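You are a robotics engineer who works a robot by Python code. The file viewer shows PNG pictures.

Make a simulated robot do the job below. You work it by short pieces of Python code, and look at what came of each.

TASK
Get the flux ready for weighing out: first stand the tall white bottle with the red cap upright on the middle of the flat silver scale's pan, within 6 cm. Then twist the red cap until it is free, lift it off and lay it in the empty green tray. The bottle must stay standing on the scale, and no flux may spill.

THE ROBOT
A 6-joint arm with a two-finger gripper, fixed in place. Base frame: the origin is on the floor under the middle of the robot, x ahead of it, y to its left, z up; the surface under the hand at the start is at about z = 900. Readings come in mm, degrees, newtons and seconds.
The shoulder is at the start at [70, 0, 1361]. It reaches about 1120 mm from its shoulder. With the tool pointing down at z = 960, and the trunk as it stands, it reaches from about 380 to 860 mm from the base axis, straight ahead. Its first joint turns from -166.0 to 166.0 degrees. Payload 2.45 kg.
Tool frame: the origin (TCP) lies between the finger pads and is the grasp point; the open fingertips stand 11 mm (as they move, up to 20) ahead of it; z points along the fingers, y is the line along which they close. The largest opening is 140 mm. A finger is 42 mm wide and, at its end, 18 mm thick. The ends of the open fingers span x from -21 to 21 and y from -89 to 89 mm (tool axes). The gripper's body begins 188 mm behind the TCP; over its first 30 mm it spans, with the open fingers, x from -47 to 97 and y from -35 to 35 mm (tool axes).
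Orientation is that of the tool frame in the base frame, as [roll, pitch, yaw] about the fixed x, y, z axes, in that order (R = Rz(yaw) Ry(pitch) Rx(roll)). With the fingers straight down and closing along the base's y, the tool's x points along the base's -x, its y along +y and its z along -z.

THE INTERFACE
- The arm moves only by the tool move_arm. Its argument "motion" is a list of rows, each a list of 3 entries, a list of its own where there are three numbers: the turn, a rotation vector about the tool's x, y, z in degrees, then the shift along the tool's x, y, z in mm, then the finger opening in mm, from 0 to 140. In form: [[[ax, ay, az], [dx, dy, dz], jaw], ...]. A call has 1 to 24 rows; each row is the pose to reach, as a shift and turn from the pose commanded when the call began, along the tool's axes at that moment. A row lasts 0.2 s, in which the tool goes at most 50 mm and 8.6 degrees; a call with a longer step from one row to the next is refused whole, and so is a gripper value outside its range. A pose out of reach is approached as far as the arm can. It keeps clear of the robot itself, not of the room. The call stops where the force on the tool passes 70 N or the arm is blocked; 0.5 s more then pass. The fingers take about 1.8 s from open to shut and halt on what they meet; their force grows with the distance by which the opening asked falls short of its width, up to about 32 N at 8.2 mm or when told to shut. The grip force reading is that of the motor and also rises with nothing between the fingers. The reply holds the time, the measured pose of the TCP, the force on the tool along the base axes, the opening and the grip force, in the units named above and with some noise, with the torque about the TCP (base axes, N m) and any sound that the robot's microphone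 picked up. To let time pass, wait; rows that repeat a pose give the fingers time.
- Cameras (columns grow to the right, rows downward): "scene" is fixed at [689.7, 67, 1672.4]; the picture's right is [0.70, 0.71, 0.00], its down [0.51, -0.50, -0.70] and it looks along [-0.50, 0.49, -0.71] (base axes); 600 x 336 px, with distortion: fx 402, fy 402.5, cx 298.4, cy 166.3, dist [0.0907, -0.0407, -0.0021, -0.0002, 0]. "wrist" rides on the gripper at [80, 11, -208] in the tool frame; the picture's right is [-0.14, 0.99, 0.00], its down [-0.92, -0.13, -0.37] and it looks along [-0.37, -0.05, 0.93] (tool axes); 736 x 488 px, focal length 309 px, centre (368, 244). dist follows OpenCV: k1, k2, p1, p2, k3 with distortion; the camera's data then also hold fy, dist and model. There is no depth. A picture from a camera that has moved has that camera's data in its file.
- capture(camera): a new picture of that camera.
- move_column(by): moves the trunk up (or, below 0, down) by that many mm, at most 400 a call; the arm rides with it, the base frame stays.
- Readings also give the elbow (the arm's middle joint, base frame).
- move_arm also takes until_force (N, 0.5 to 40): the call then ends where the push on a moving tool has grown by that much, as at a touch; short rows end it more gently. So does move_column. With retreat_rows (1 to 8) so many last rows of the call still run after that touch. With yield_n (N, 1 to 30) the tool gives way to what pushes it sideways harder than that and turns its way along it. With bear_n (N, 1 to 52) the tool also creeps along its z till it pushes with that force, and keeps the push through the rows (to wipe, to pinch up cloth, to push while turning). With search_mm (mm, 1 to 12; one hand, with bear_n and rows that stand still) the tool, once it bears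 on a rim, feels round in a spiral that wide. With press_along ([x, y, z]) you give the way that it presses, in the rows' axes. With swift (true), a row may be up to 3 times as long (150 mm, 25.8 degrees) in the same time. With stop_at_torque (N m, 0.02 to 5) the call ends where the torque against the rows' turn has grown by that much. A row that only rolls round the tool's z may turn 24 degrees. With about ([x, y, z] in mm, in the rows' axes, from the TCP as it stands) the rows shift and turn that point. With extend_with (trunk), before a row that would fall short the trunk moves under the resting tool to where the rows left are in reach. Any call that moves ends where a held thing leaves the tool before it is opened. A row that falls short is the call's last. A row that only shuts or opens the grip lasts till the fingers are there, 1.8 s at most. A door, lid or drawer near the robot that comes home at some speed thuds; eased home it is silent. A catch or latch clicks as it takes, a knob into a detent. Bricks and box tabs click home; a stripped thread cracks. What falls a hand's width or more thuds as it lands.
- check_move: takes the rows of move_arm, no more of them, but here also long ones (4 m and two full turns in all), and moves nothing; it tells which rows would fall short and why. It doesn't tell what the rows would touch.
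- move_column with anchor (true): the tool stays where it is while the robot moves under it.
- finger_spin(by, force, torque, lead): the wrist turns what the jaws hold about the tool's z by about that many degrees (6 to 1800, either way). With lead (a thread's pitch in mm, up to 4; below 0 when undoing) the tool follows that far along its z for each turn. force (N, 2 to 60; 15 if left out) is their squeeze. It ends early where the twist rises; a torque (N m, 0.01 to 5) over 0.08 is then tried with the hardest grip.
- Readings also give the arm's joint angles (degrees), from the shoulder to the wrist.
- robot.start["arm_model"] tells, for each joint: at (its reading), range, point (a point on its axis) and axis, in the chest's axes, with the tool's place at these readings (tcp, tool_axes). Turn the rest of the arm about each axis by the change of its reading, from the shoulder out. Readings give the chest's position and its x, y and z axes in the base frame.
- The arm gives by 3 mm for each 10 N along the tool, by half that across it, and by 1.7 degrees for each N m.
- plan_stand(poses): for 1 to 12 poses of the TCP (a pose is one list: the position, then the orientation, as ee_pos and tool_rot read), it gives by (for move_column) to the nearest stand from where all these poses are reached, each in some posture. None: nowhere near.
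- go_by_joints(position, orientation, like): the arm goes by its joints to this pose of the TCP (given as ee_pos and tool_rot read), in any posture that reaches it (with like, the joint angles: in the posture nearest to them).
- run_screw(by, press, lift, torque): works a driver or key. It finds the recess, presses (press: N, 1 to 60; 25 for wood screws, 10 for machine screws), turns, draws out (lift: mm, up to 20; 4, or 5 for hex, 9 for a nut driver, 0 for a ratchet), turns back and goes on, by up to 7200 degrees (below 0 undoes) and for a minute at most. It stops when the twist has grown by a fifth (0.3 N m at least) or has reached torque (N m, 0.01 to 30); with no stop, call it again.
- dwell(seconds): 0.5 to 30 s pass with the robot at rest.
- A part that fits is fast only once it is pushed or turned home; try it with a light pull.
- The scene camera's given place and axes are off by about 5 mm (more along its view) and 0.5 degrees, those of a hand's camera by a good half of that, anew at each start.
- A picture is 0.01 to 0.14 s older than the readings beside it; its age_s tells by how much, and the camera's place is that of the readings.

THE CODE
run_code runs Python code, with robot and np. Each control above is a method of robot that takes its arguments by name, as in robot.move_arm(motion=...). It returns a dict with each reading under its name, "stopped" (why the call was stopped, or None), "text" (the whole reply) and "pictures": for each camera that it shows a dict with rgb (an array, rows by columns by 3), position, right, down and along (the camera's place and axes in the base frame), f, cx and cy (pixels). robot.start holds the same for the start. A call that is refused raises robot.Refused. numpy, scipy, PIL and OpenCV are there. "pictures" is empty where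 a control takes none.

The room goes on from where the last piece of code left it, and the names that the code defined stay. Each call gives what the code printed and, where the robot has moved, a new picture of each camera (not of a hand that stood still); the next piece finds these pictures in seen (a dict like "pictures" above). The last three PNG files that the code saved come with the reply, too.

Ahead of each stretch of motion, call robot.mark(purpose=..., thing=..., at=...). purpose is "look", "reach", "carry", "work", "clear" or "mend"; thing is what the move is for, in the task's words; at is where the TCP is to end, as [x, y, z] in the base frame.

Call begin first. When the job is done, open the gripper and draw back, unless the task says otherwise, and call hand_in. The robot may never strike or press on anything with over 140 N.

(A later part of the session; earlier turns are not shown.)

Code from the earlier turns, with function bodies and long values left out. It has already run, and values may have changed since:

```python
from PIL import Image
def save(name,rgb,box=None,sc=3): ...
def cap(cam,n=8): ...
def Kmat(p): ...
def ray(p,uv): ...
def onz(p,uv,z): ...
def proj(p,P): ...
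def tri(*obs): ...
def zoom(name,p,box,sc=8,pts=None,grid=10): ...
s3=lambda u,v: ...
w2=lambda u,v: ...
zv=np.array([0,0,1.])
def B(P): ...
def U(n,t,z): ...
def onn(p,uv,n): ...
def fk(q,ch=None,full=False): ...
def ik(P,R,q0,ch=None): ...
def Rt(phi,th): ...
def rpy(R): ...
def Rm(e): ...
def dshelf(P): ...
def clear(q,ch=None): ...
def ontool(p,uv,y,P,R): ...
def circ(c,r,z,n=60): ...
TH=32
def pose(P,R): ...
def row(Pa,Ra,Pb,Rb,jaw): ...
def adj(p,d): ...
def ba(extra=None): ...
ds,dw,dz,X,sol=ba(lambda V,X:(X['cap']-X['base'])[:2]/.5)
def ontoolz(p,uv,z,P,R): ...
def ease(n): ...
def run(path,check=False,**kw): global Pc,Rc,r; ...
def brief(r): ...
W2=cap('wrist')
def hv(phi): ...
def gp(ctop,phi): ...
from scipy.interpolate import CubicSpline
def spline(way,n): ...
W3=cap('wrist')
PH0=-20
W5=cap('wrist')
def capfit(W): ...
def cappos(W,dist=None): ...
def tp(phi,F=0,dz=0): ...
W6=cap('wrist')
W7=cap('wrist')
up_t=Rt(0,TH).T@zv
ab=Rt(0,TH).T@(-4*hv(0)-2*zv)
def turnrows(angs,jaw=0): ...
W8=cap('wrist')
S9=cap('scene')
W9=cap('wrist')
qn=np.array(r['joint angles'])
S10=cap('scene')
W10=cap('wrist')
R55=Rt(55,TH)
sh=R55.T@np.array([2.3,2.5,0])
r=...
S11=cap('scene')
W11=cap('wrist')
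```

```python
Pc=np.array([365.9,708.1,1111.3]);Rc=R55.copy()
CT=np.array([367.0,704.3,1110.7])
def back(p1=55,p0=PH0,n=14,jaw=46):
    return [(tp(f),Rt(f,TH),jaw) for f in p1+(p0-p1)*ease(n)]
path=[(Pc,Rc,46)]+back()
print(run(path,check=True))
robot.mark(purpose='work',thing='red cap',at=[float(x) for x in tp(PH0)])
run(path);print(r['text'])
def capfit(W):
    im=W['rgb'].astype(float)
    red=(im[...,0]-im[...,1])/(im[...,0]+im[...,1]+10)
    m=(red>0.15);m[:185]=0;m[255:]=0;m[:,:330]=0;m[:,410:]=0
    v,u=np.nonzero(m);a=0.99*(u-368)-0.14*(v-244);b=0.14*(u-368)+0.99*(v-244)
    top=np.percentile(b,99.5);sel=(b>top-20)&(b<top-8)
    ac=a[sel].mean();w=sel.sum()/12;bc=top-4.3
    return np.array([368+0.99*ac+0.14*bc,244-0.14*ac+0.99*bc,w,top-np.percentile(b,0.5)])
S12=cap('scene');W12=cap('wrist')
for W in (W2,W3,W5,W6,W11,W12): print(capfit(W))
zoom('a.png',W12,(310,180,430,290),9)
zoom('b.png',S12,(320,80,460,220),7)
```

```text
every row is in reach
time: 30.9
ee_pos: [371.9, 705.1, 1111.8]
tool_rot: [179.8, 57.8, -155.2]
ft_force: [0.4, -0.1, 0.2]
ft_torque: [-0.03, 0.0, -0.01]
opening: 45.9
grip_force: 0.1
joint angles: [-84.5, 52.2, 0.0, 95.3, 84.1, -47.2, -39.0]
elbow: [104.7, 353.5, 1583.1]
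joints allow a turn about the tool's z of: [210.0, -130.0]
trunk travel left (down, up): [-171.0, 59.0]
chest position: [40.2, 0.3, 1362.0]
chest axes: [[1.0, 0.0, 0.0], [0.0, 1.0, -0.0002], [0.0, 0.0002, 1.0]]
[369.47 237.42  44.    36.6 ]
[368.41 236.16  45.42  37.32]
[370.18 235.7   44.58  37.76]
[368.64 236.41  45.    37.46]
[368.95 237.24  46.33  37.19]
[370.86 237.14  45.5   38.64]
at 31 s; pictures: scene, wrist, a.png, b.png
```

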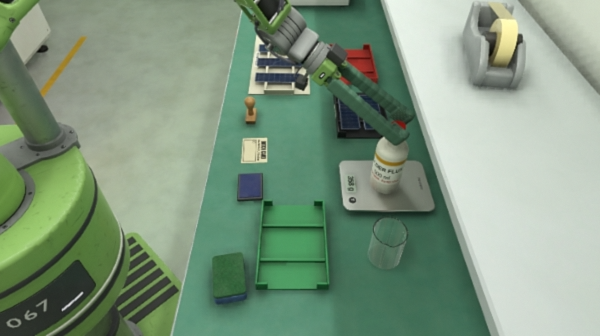

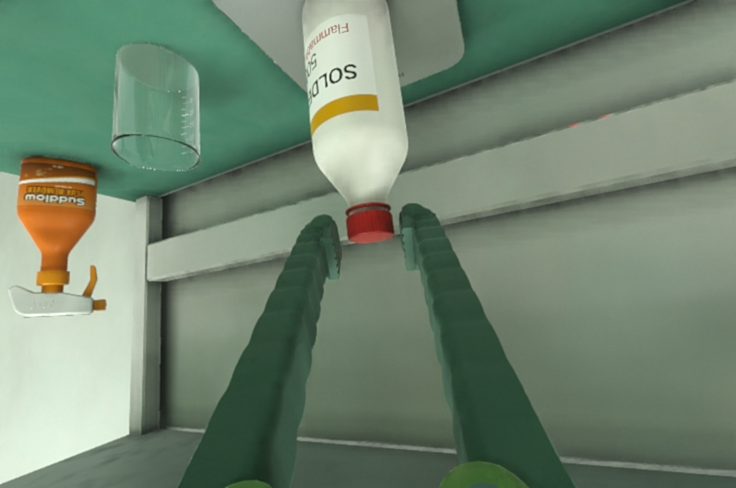

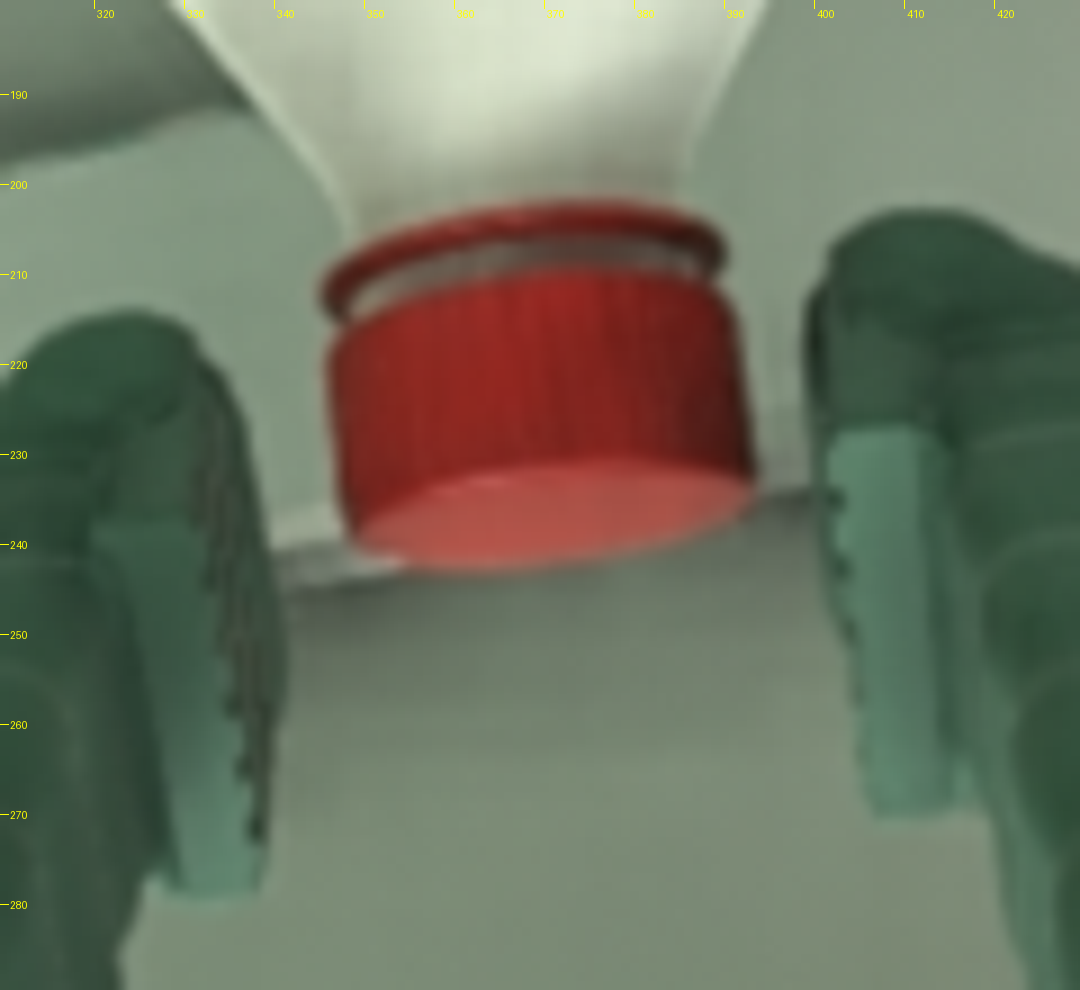

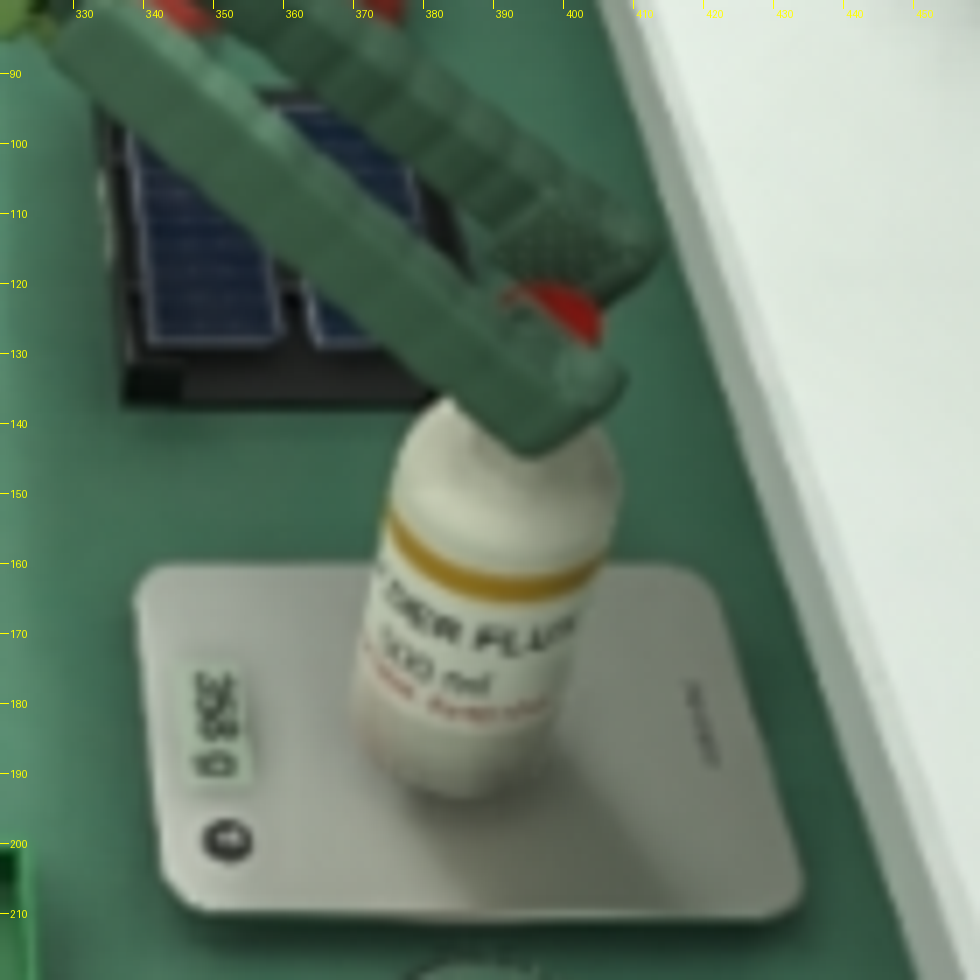

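```python
CT=CT+1.2*Rt(PH0,TH)[:,1]+0.3*zv
def stroke(d0,d1,n=16,p0=PH0,p1=55,rise=0.6):
    R0_=Rt(p0,TH)
    path=[(tp(p0),R0_,40),(tp(p0),R0_,0)]
    if d0>4: path+=[(tp(p0,0,-d0/2),R0_,0)]
    if d0>0: path+=[(tp(p0,0,-d0),R0_,0)]
    for s_ in ease(n):
        f=p0+(p1-p0)*s_;d=np.interp(s_,[0,.45,1],[d0,d0,d1])
        path.append((tp(f,0,-d+rise*s_),Rt(f,TH),0))
    return path
def look():
    global Sx,Wx
    Sx=cap('scene',5);Wx=cap('wrist',5);print(capfit(Wx))
    a=Image.fromarray(Wx['rgb']).crop((310,170,430,290)).resize((840,840),Image.BICUBIC)
    b=Image.fromarray(Sx['rgb']).crop((325,95,445,215)).resize((840,840),Image.BICUBIC)
    Image.fromarray(np.hstack([np.array(a),np.array(b)])).save('a.png')
robot.mark(purpose='work',thing='red cap',at=[float(x) for x in tp(55)])
run(stroke(8,4));print(r['text']);look()
```

```text
time: 35.8
ee_pos: [367.3, 708.7, 1112.5]
tool_rot: [179.8, 58.5, -80.2]
ft_force: [0.3, 0.6, 9.3]
ft_torque: [0.07, 0.22, 0.02]
opening: 30.8
grip_force: 31.7
joint angles: [-52.0, 49.6, 0.0, 102.1, -68.2, -43.0, 31.2]
elbow: [278.9, 268.8, 1602.6]
joints allow a turn about the tool's z of: [140.0, -200.0]
trunk travel left (down, up): [-171.0, 59.0]
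chest position: [39.9, -0.6, 1362.0]
chest axes: [[1.0, 0.0, 0.0002], [0.0, 1.0, 0.0005], [-0.0002, -0.0005, 1.0]]
[368.27 235.48  46.08  39.22]
at 36 s; pictures: scene, wrist, a.png
```

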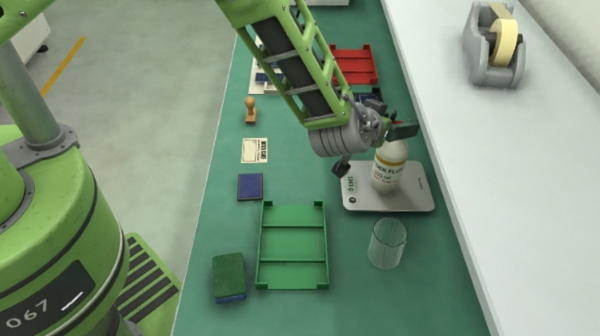

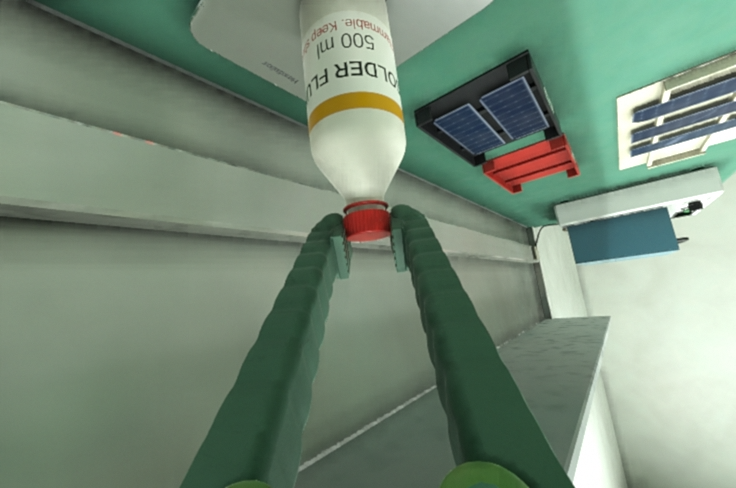

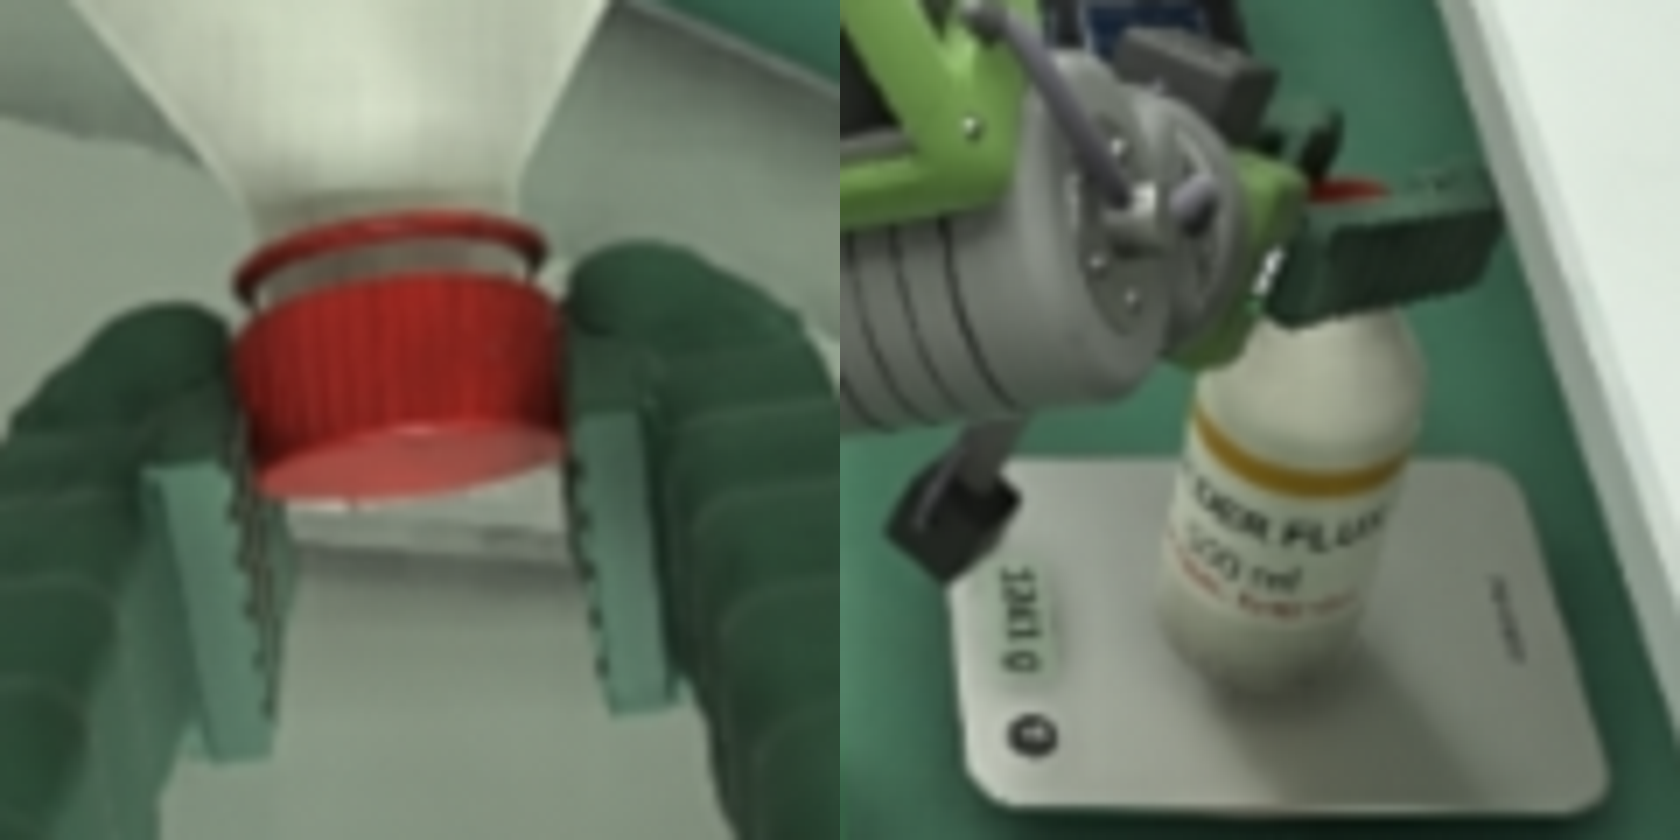

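```python
def goback():
    run([(tp(55),R55,0),(tp(55),R55,46)]+back());brief(r)
    W=cap('wrist',4);cf=capfit(W);print('cap',cf);return cf
def recentre(cf):
    global CT
    assert abs(cf[0]-368.6)<6 and abs(cf[1]-237)<6 and 43<cf[2]<48
    CT=CT+0.55*(cf[0]-368.6)*Rt(PH0,TH)[:,1]+0.6*(cf[1]-237.8)*zv
    print('CT',CT)
robot.mark(purpose='work',thing='red cap',at=[float(x) for x in tp(55)])
recentre(goback())
run(stroke(3,1.5,n=14));brief(r);look()
```

```text
{'time': 40.0, 'stopped': None, 'ee_pos': [371.9, 705.3, 1112.0], 'tool_rot': [179.9, 57.7, -155.0], 'ft_force': [0.8, 0.1, -0.4], 'ft_torque': [-0.02, 0.01, -0.01], 'opening': 46.1, 'grip_force': 0.0}
cap [369.7  237.7   45.42  39.65]
CT [ 366.24  705.93 1110.94]
{'time': 44.5, 'stopped': None, 'ee_pos': [367.3, 708.9, 1112.2], 'tool_rot': [179.7, 58.4, -80.4], 'ft_force': [-2.1, 1.0, 4.5], 'ft_torque': [0.07, 0.04, -0.03], 'opening': 31.3, 'grip_force': 31.3}
[368.9  237.54  46.5   39.93]
at 44 s; pictures: scene, wrist, a.png
```

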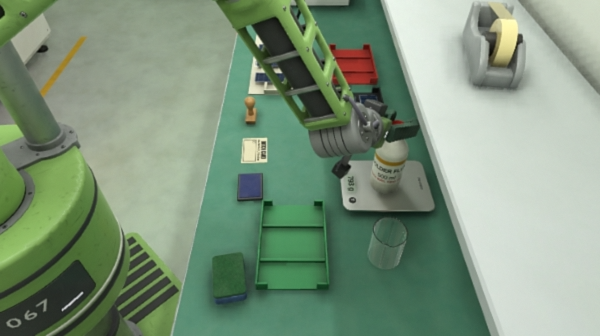

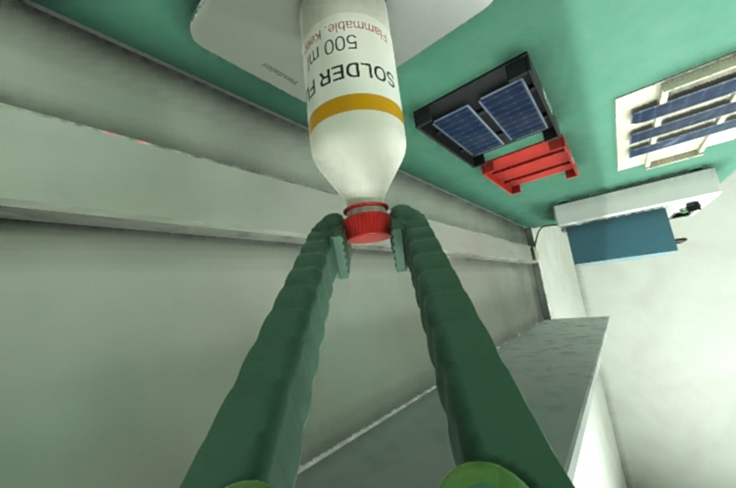

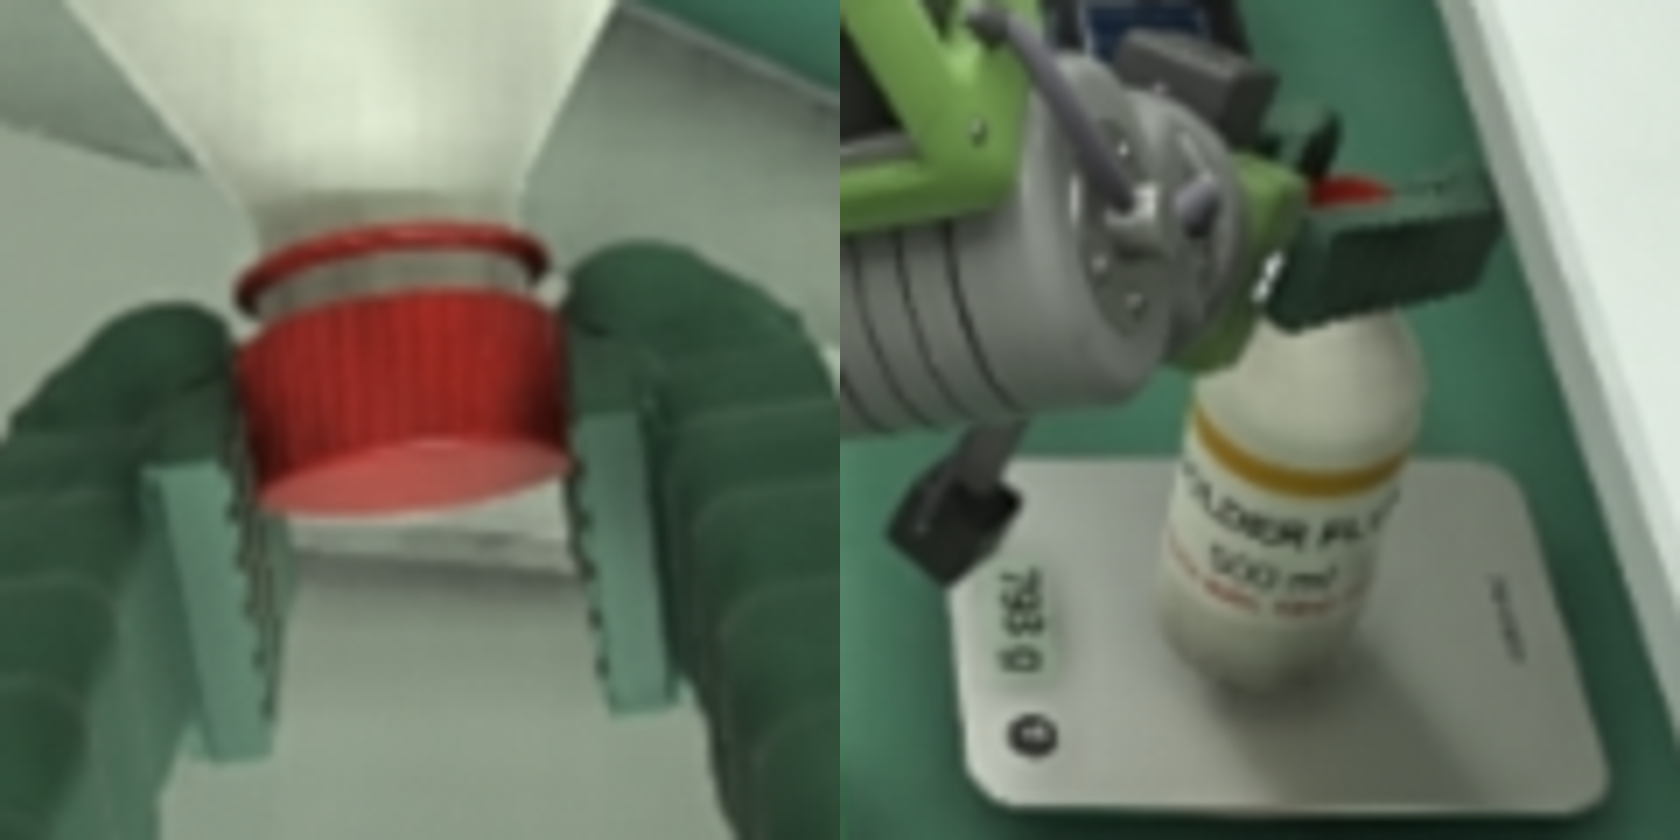

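```python
robot.mark(purpose='work',thing='red cap',at=[float(x) for x in tp(55)])
CT=CT+0.5*zv
recentre(goback())
run(stroke(6.5,4,n=14));print(r['text']);look()
```

```text
{'time': 48.6, 'stopped': None, 'ee_pos': [372.1, 707.8, 1112.6], 'tool_rot': [179.8, 58.1, -155.1], 'ft_force': [0.6, 0.1, 0.2], 'ft_torque': [-0.01, 0.0, -0.02], 'opening': 45.8, 'grip_force': 0.1}
cap [368.56 238.57  46.    40.36]
CT [ 366.25  705.92 1111.9 ]
time: 53.5
ee_pos: [366.2, 710.3, 1113.8]
tool_rot: [-179.8, 58.3, -80.0]
ft_force: [0.0, 0.2, 6.6]
ft_torque: [0.09, 0.13, -0.03]
opening: 31.3
grip_force: 31.9
joint angles: [-52.0, 49.6, 0.0, 102.0, -68.1, -42.9, 31.1]
elbow: [279.4, 270.2, 1600.4]
joints allow a turn about the tool's z of: [140.0, -200.0]
trunk travel left (down, up): [-171.0, 59.0]
chest position: [39.9, -0.4, 1362.0]
chest axes: [[1.0, 0.0, 0.0003], [0.0, 1.0, 0.0004], [-0.0003, -0.0004, 1.0]]
[368.51 237.    46.33  41.14]
at 53 s; pictures: scene, wrist, a.png
```

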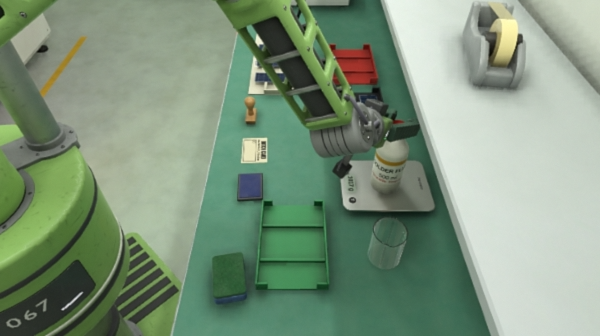

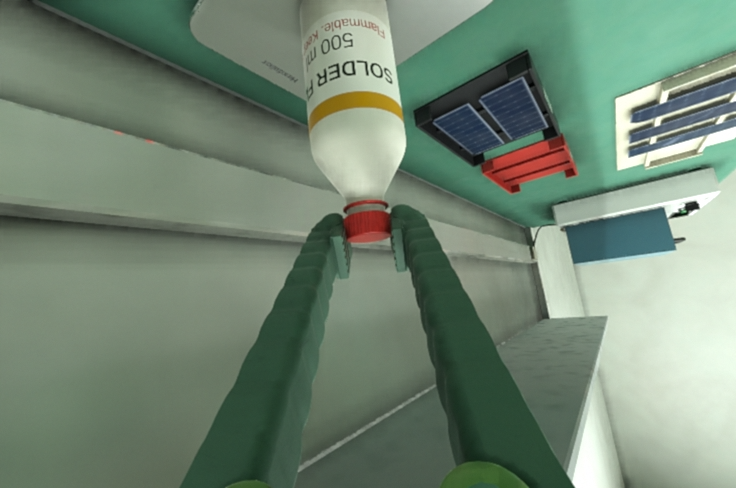

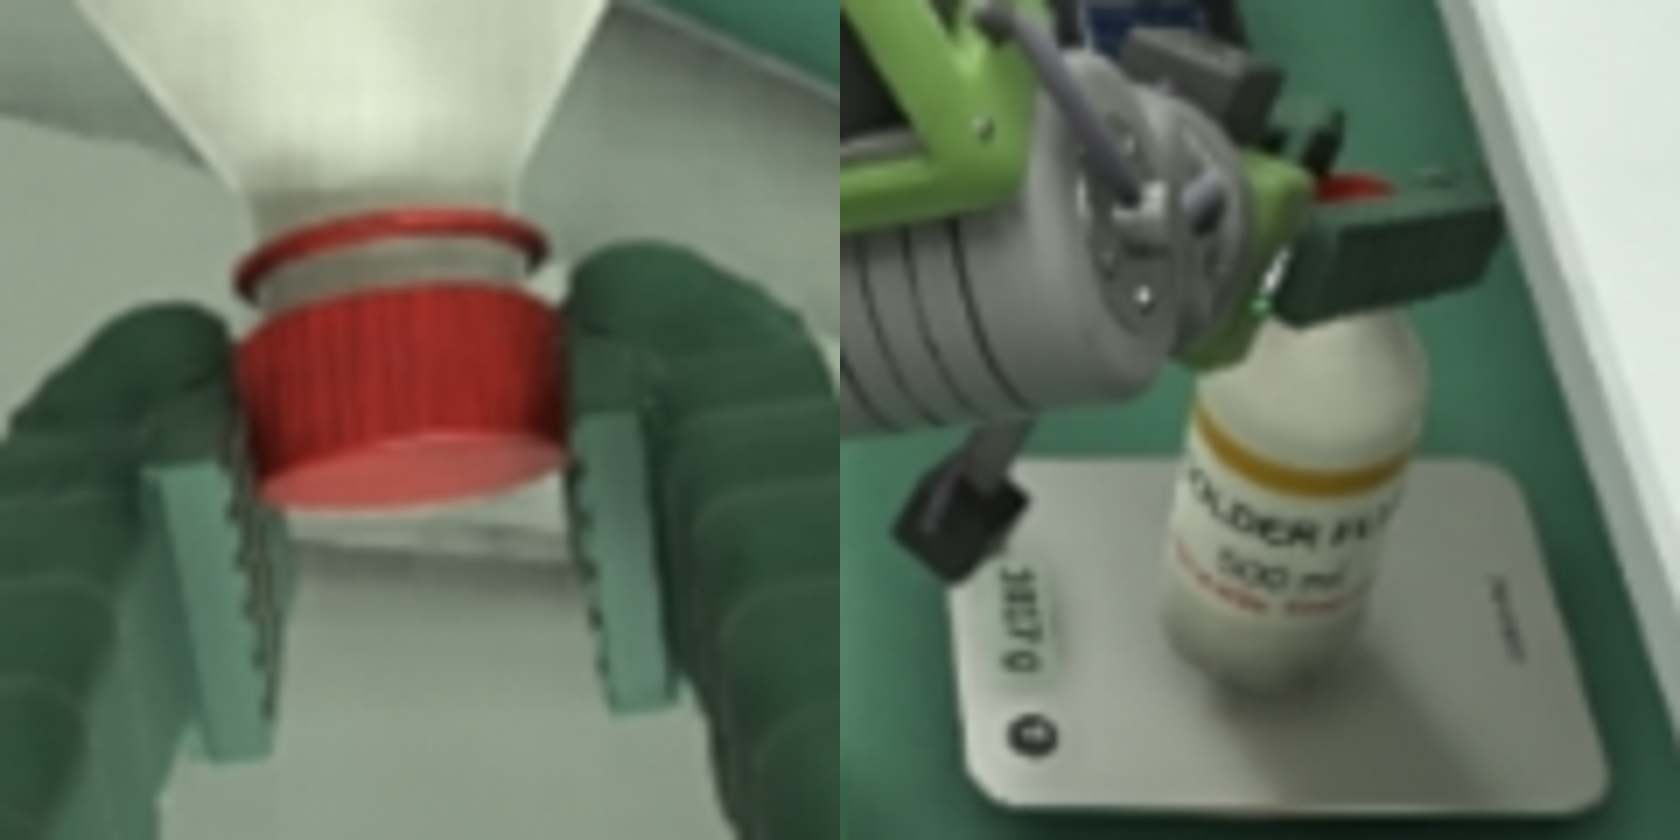

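```python
def pull():
    run([(tp(55,0,d),R55,0) for d in [-1,1.5,3,4]]);print(r['text'])
robot.mark(purpose='work',thing='red cap',at=[float(x) for x in tp(55)])
CT=CT+0.5*zv
recentre(goback())
run(stroke(7,4,n=14));print(r['text']);print(capfit(cap('wrist',4)))
pull();look()
```

```text
{'time': 57.5, 'stopped': None, 'ee_pos': [372.1, 706.4, 1112.7], 'tool_rot': [179.7, 58.1, -155.2], 'ft_force': [0.1, 0.7, 0.0], 'ft_torque': [-0.02, 0.02, -0.02], 'opening': 46.0, 'grip_force': 0.0}
cap [369.69 239.06  45.5   41.3 ]
CT [ 365.99  706.46 1113.16]
time: 62.3
ee_pos: [367.4, 708.1, 1113.7]
tool_rot: [-179.7, 58.3, -80.0]
ft_force: [-0.1, -0.1, 5.6]
ft_torque: [0.0, 0.07, 0.02]
opening: 31.2
grip_force: 31.7
joint angles: [-52.1, 49.4, 0.0, 102.3, -67.8, -42.7, 30.9]
elbow: [281.1, 270.3, 1600.5]
joints allow a turn about the tool's z of: [140.0, -200.0]
trunk travel left (down, up): [-171.0, 59.0]
chest position: [40.2, -0.3, 1361.9]
chest axes: [[1.0, 0.0, 0.0], [0.0, 1.0, 0.0003], [0.0, -0.0003, 1.0]]
[368.75 237.25  46.75  41.63]
time: 63.5
ee_pos: [366.4, 709.3, 1118.3]
tool_rot: [-179.7, 58.0, -79.9]
ft_force: [0.2, -0.3, 0.5]
ft_torque: [-0.01, -0.01, 0.0]
opening: 31.2
grip_force: 31.7
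joint angles: [-52.2, 48.8, 0.0, 102.5, -68.4, -42.3, 31.7]
elbow: [277.8, 268.8, 1604.1]
joints allow a turn about the tool's z of: [140.0, -200.0]
trunk travel left (down, up): [-171.0, 59.0]
chest position: [40.2, -0.0, 1361.9]
chest axes: [[1.0, 0.0, 0.0], [0.0, 1.0, 0.0], [0.0, 0.0, 1.0]]
[368.79 237.26  46.67  47.79]
at 64 s; pictures: scene, wrist, a.png
```

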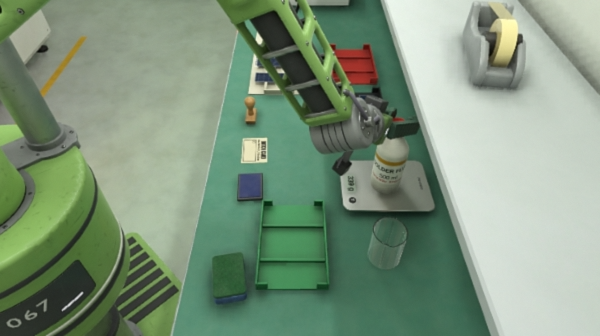

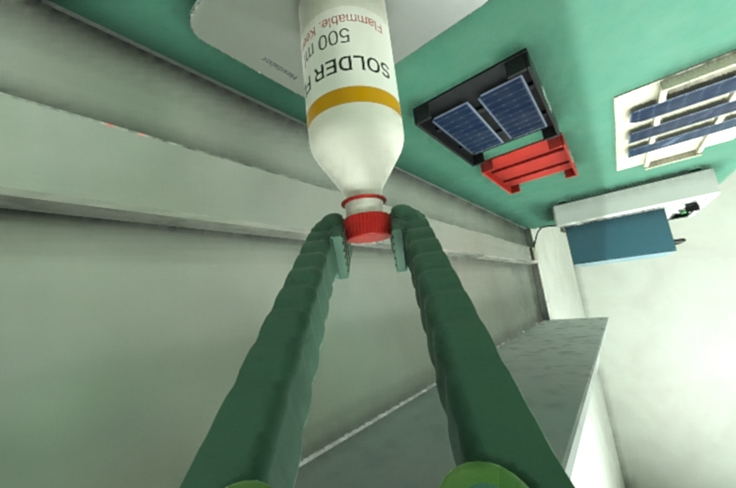

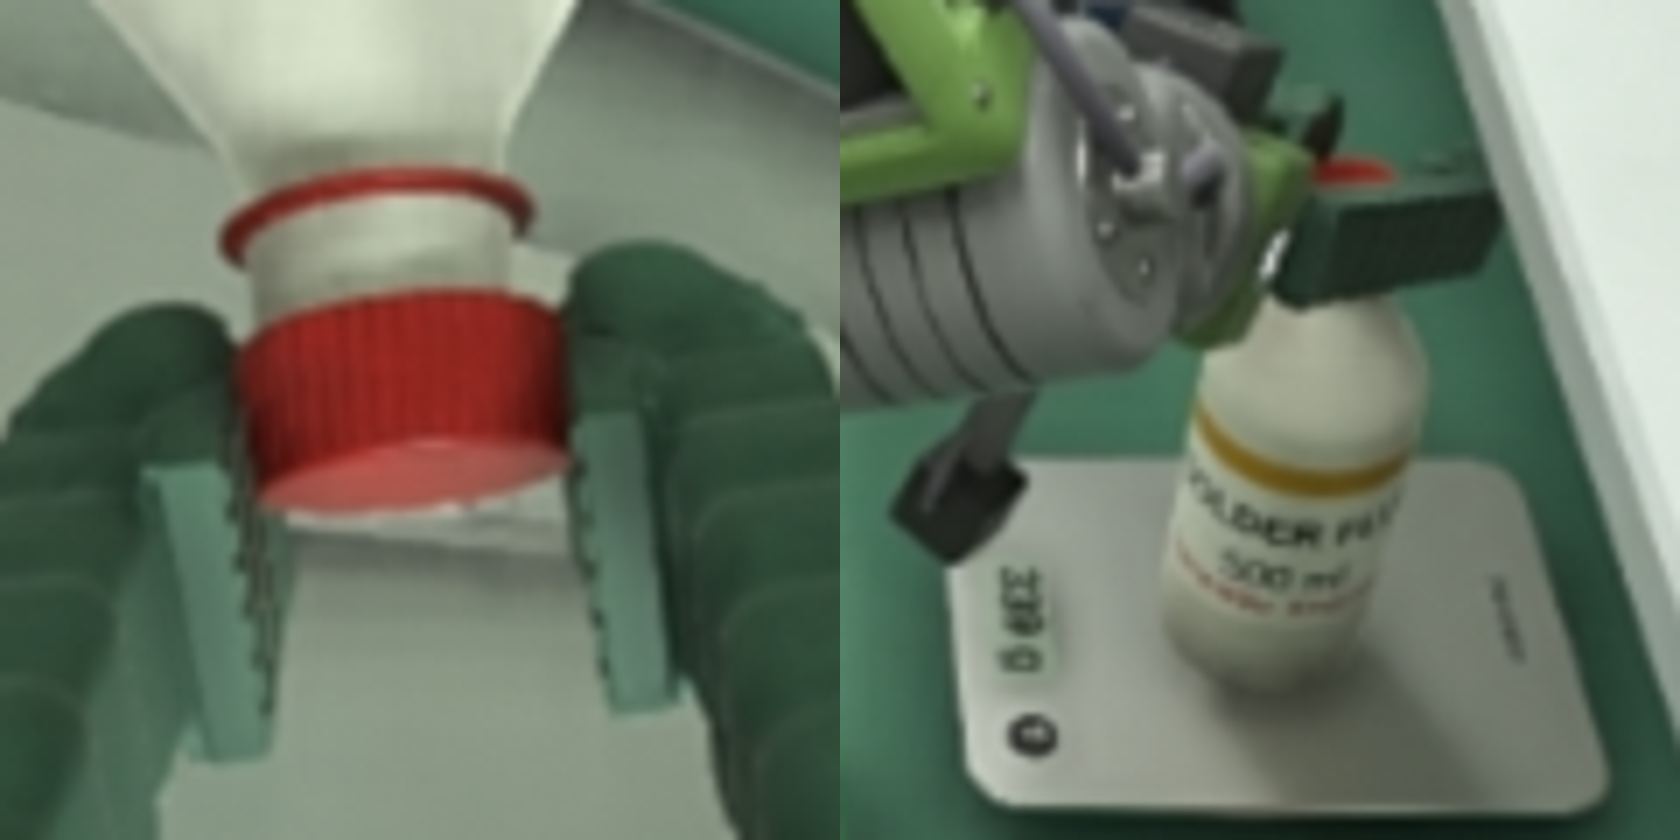

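```python
TR=U(529,74,0);PHT=2
Pa=Pc.copy();pb=B(Pa)
Pend=TR+4*hv(PHT)+937*zv
lift=[(Pa+d*zv,R55,0) for d in [2,6,12,19]]
way=np.array([Pa+19*zv,U(pb[0]-14,pb[1]-7,Pa[2]+30),U(690,200,Pa[2]+20),U(590,122,1050),Pend+np.array([2,4,35]),Pend])
d=np.r_[0,np.cumsum(np.linalg.norm(np.diff(way,axis=0),axis=1))];cs=CubicSpline(d,way,bc_type='natural')
u=np.arange(1,21)/20;ss=0.4*(u**3-2*u**2+u)+(3*u**2-2*u**3)
ph=55+(PHT-55)*np.interp(u,np.linspace(0,.85,21),np.r_[0,ease(20)])
path=lift+[(p,Rt(f,TH),0) for p,f in zip(cs(ss*d[-1]),ph)]
qn=np.array(r['joint angles']);cl=[]
for P,R,_ in path:
    qn,e=ik(P,R,qn);cl.append(clear(qn).min());print(B(P),qn.round(0),round(cl[-1]))
t=run(path,check=True);print(t)
if t.startswith('every') and min(cl)>65:
    robot.mark(purpose='carry',thing='red cap',at=[float(x) for x in Pend-9*zv])
    run(path);print(r['text'])
    Sx=cap('scene');Wx=cap('wrist')
    zoom('a.png',Sx,(230,100,450,310),5)
```

```text
[ 760.63  244.02 1121.16] [-52.  49.   0. 102. -69. -42.  32.] 74
[ 760.63  244.02 1125.16] [-52.  48.   0. 102. -69. -42.  33.] 72
[ 760.63  244.02 1131.16] [-52.  47.   0. 103. -70. -42.  34.] 67
[ 760.63  244.02 1138.16] [-52.  47.   0. 103. -71. -42.  34.] 63
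[ 753.65  240.64 1144.28] [-52.  45.   0. 105. -69. -42.  34.] 65
[ 743.56  235.33 1150.66] [-52.  43.   0. 108. -66. -41.  32.] 71
[ 730.02  227.25 1153.25] [-53.  41.   0. 112. -61. -41.  28.] 82
[ 713.45  216.39 1150.24] [-53.  40.   0. 117. -54. -42.  22.] 102
[ 695.    203.55 1141.98] [-53.  39.   0. 122. -46. -43.  16.] 128
[ 676.39  190.25 1130.64] [-54.  38.   0. 127. -37. -46.  10.] 156
[ 658.52  177.21 1117.49] [-55.  39.   0. 132. -28. -50.   5.] 184
[ 641.47  164.38 1102.79] [-57.  40.   0. 136. -20. -54.   2.] 213
[ 625.11  151.57 1086.91] [-59.  42.   0. 139. -12. -59.  -0.] 240
[ 609.17  138.51 1070.32] [-61.  45.   0. 141.  -5. -64.  -1.] 267
[ 593.33  124.93 1053.5 ] [-63.  48.   0. 143.   1. -70.   0.] 293
[ 577.5   110.83 1036.9 ] [-66.  52.   0. 145.   7. -74.   2.] 317
[ 562.9    97.62 1020.4 ] [-68.  56.   0. 145.  11. -78.   5.] 320
[ 550.91   86.86 1003.84] [-70.  59.   0. 145.  16. -81.   8.] 315
[542.3   79.45 987.4 ] [-71.  63.   0. 145.  19. -84.  10.] 313
[537.16  75.5  971.66] [-73.  66.   0. 143.  21. -85.  12.] 311
[534.75  74.21 957.58] [-73.  68.   0. 142.  22. -86.  13.] 309
[533.68  74.04 946.53] [-73.  70.   0. 141.  22. -86.  13.] 308
[533.17  74.11 939.47] [-73.  71.   0. 140.  22. -87.  13.] 307
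[533.    74.14 937.  ] [-73.  71.   0. 140.  22. -87.  13.] 307
every row is in reach
at 64 s; pictures: scene, wrist
```

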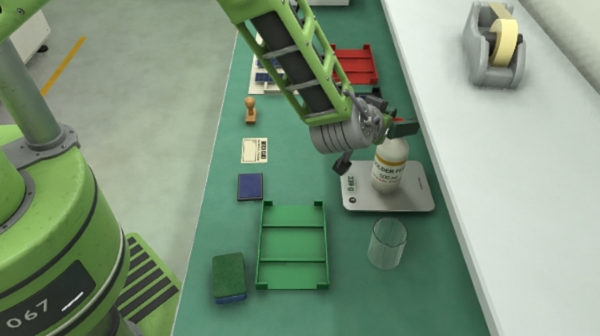

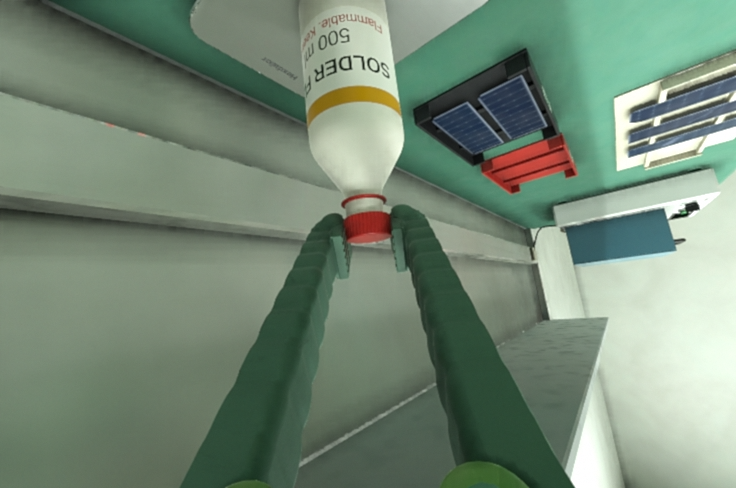

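```python
def dshelf(P):
    n,t,z=B(P); return np.hypot(max(693-n,0),max(1327-z,z-1345,0))
qn=np.array(r['joint angles']);cl=[]
for P,R,_ in path:
    qn,e=ik(P,R,qn);cl.append(clear(qn).min())
print(min(cl))
assert min(cl)>72
robot.mark(purpose='carry',thing='red cap',at=[float(x) for x in Pend-9*zv])
run(path);print(r['text'])
Sx=cap('scene');Wx=cap('wrist')
zoom('a.png',Sx,(190,100,450,310),5)
zoom('b.png',Wx,(250,130,490,300),6)
```

```text
77.89242853185564
time: 68.6
ee_pos: [326.1, 428.6, 937.7]
tool_rot: [-179.7, 57.8, -132.6]
ft_force: [-0.4, 0.4, -0.4]
ft_torque: [0.02, -0.01, 0.02]
opening: 31.2
grip_force: 31.8
joint angles: [-73.0, 71.3, 0.0, 140.0, 21.8, -86.5, 13.0]
elbow: [187.7, 386.3, 1455.0]
joints allow a turn about the tool's z of: [150.0, -180.0]
trunk travel left (down, up): [-171.0, 59.0]
chest position: [40.2, -0.0, 1362.0]
chest axes: [[1.0, 0.0, 0.0], [0.0, 1.0, 0.0], [0.0, 0.0, 1.0]]
at 69 s; pictures: scene, wrist, a.png, b.png
```

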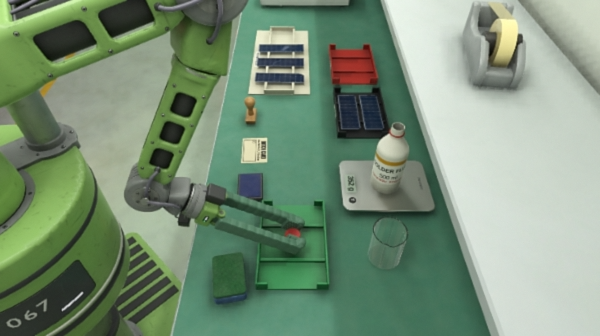

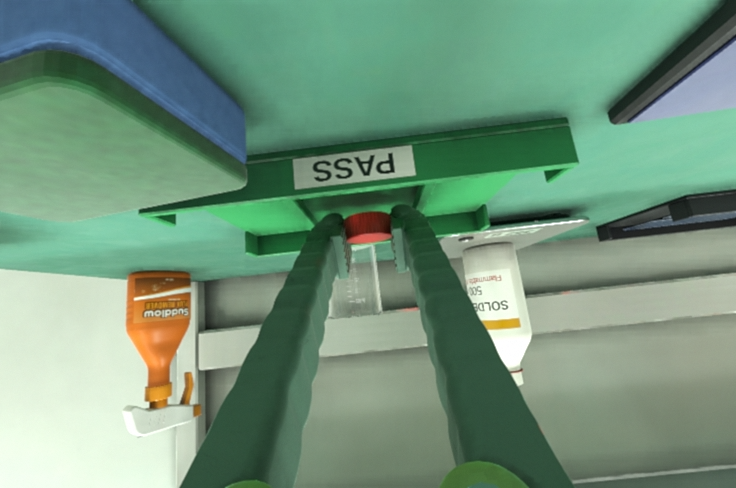

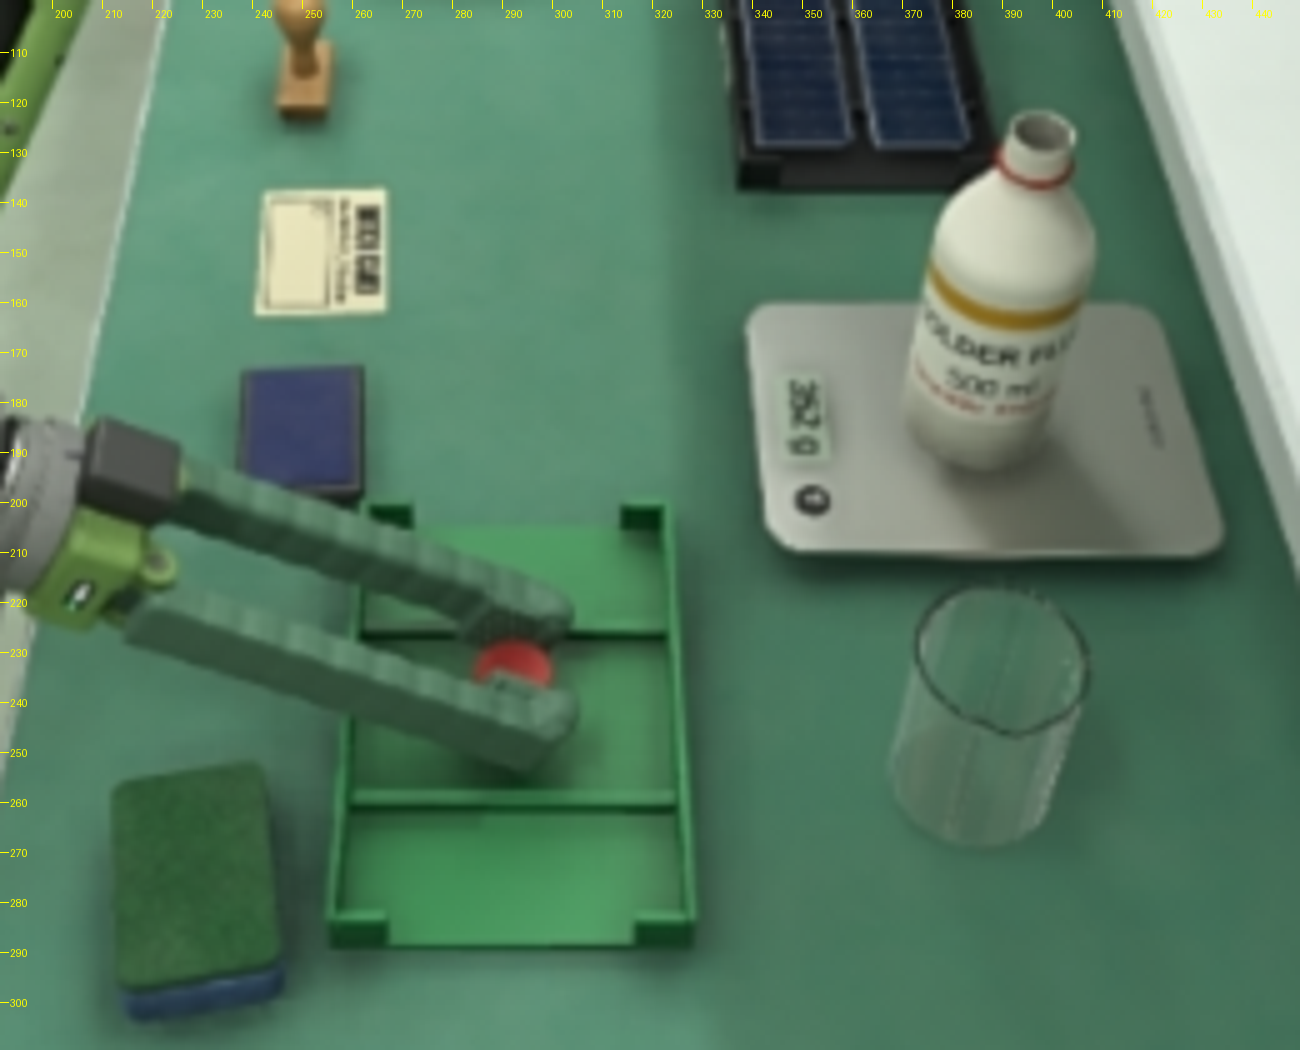

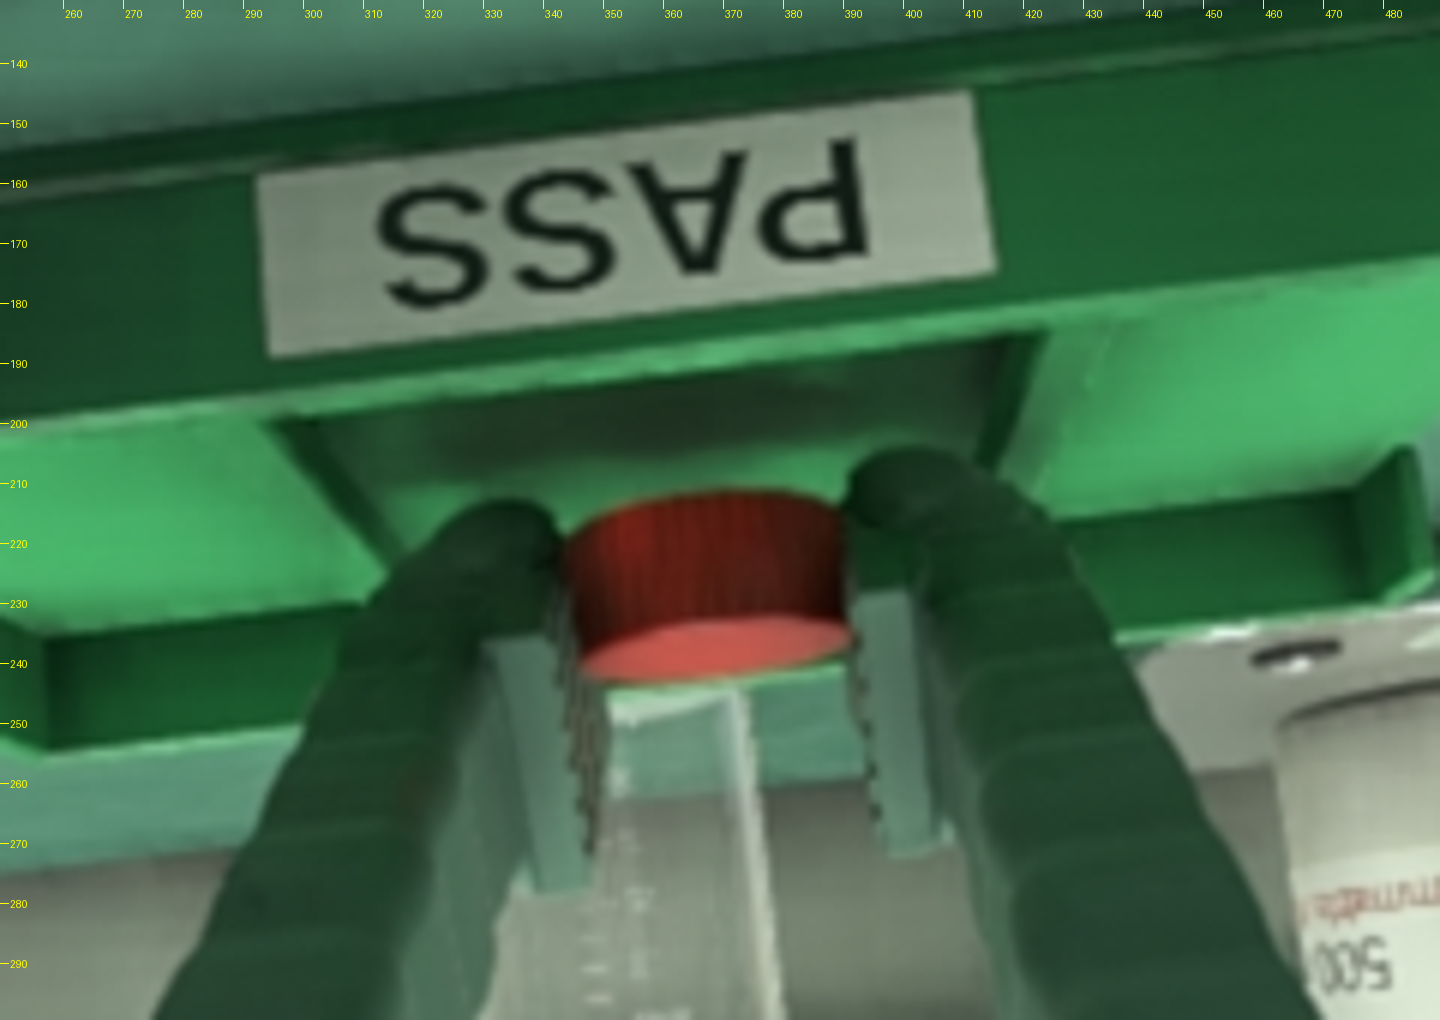

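```python
Pa=Pc.copy();Ra=Rc.copy()
Wa=adj(Wx,dw)
print([B(onz(Wa,uv,903)) for uv in [(300,201),(316,219),(416,186),(412,205)]],B(r['ee_pos']))
lat=-2*Ra[:,1]
run([(Pa+lat*min(d/5,1)-zv*d,Ra,0) for d in [2.5,5,7,8.5,10,11.5,13,14.5,16]],until_force=1.8);print(r['text'])
Sx=cap('scene');Wx=cap('wrist')
zoom('b.png',Wx,(250,130,490,300),6)
```

```text
[array([518.93,  29.12, 903.  ]), array([567.76,  30.44, 903.  ]), array([516.45, 110.6 , 903.  ]), array([559.86, 112.29, 903.  ])] [533.65  72.48 937.7 ]
time: 70.0
ee_pos: [326.9, 427.4, 930.5]
tool_rot: [-179.7, 57.7, -132.6]
ft_force: [0.1, -0.8, -0.2]
ft_torque: [0.03, 0.03, -0.01]
opening: 31.2
grip_force: 31.9
joint angles: [-72.4, 72.4, 0.0, 139.4, 21.3, -87.0, 12.9]
elbow: [190.6, 388.3, 1449.1]
joints allow a turn about the tool's z of: [160.0, -180.0]
trunk travel left (down, up): [-171.0, 59.0]
chest position: [40.2, -0.0, 1361.9]
chest axes: [[1.0, 0.0, 0.0], [0.0, 1.0, 0.0], [0.0, 0.0, 1.0]]
stopped in row 4: the force on the tool changed by as much as was asked; the commanded pose now lies on the row's line, as far along as the tool got
at 70 s; pictures: scene, wrist, b.png
```

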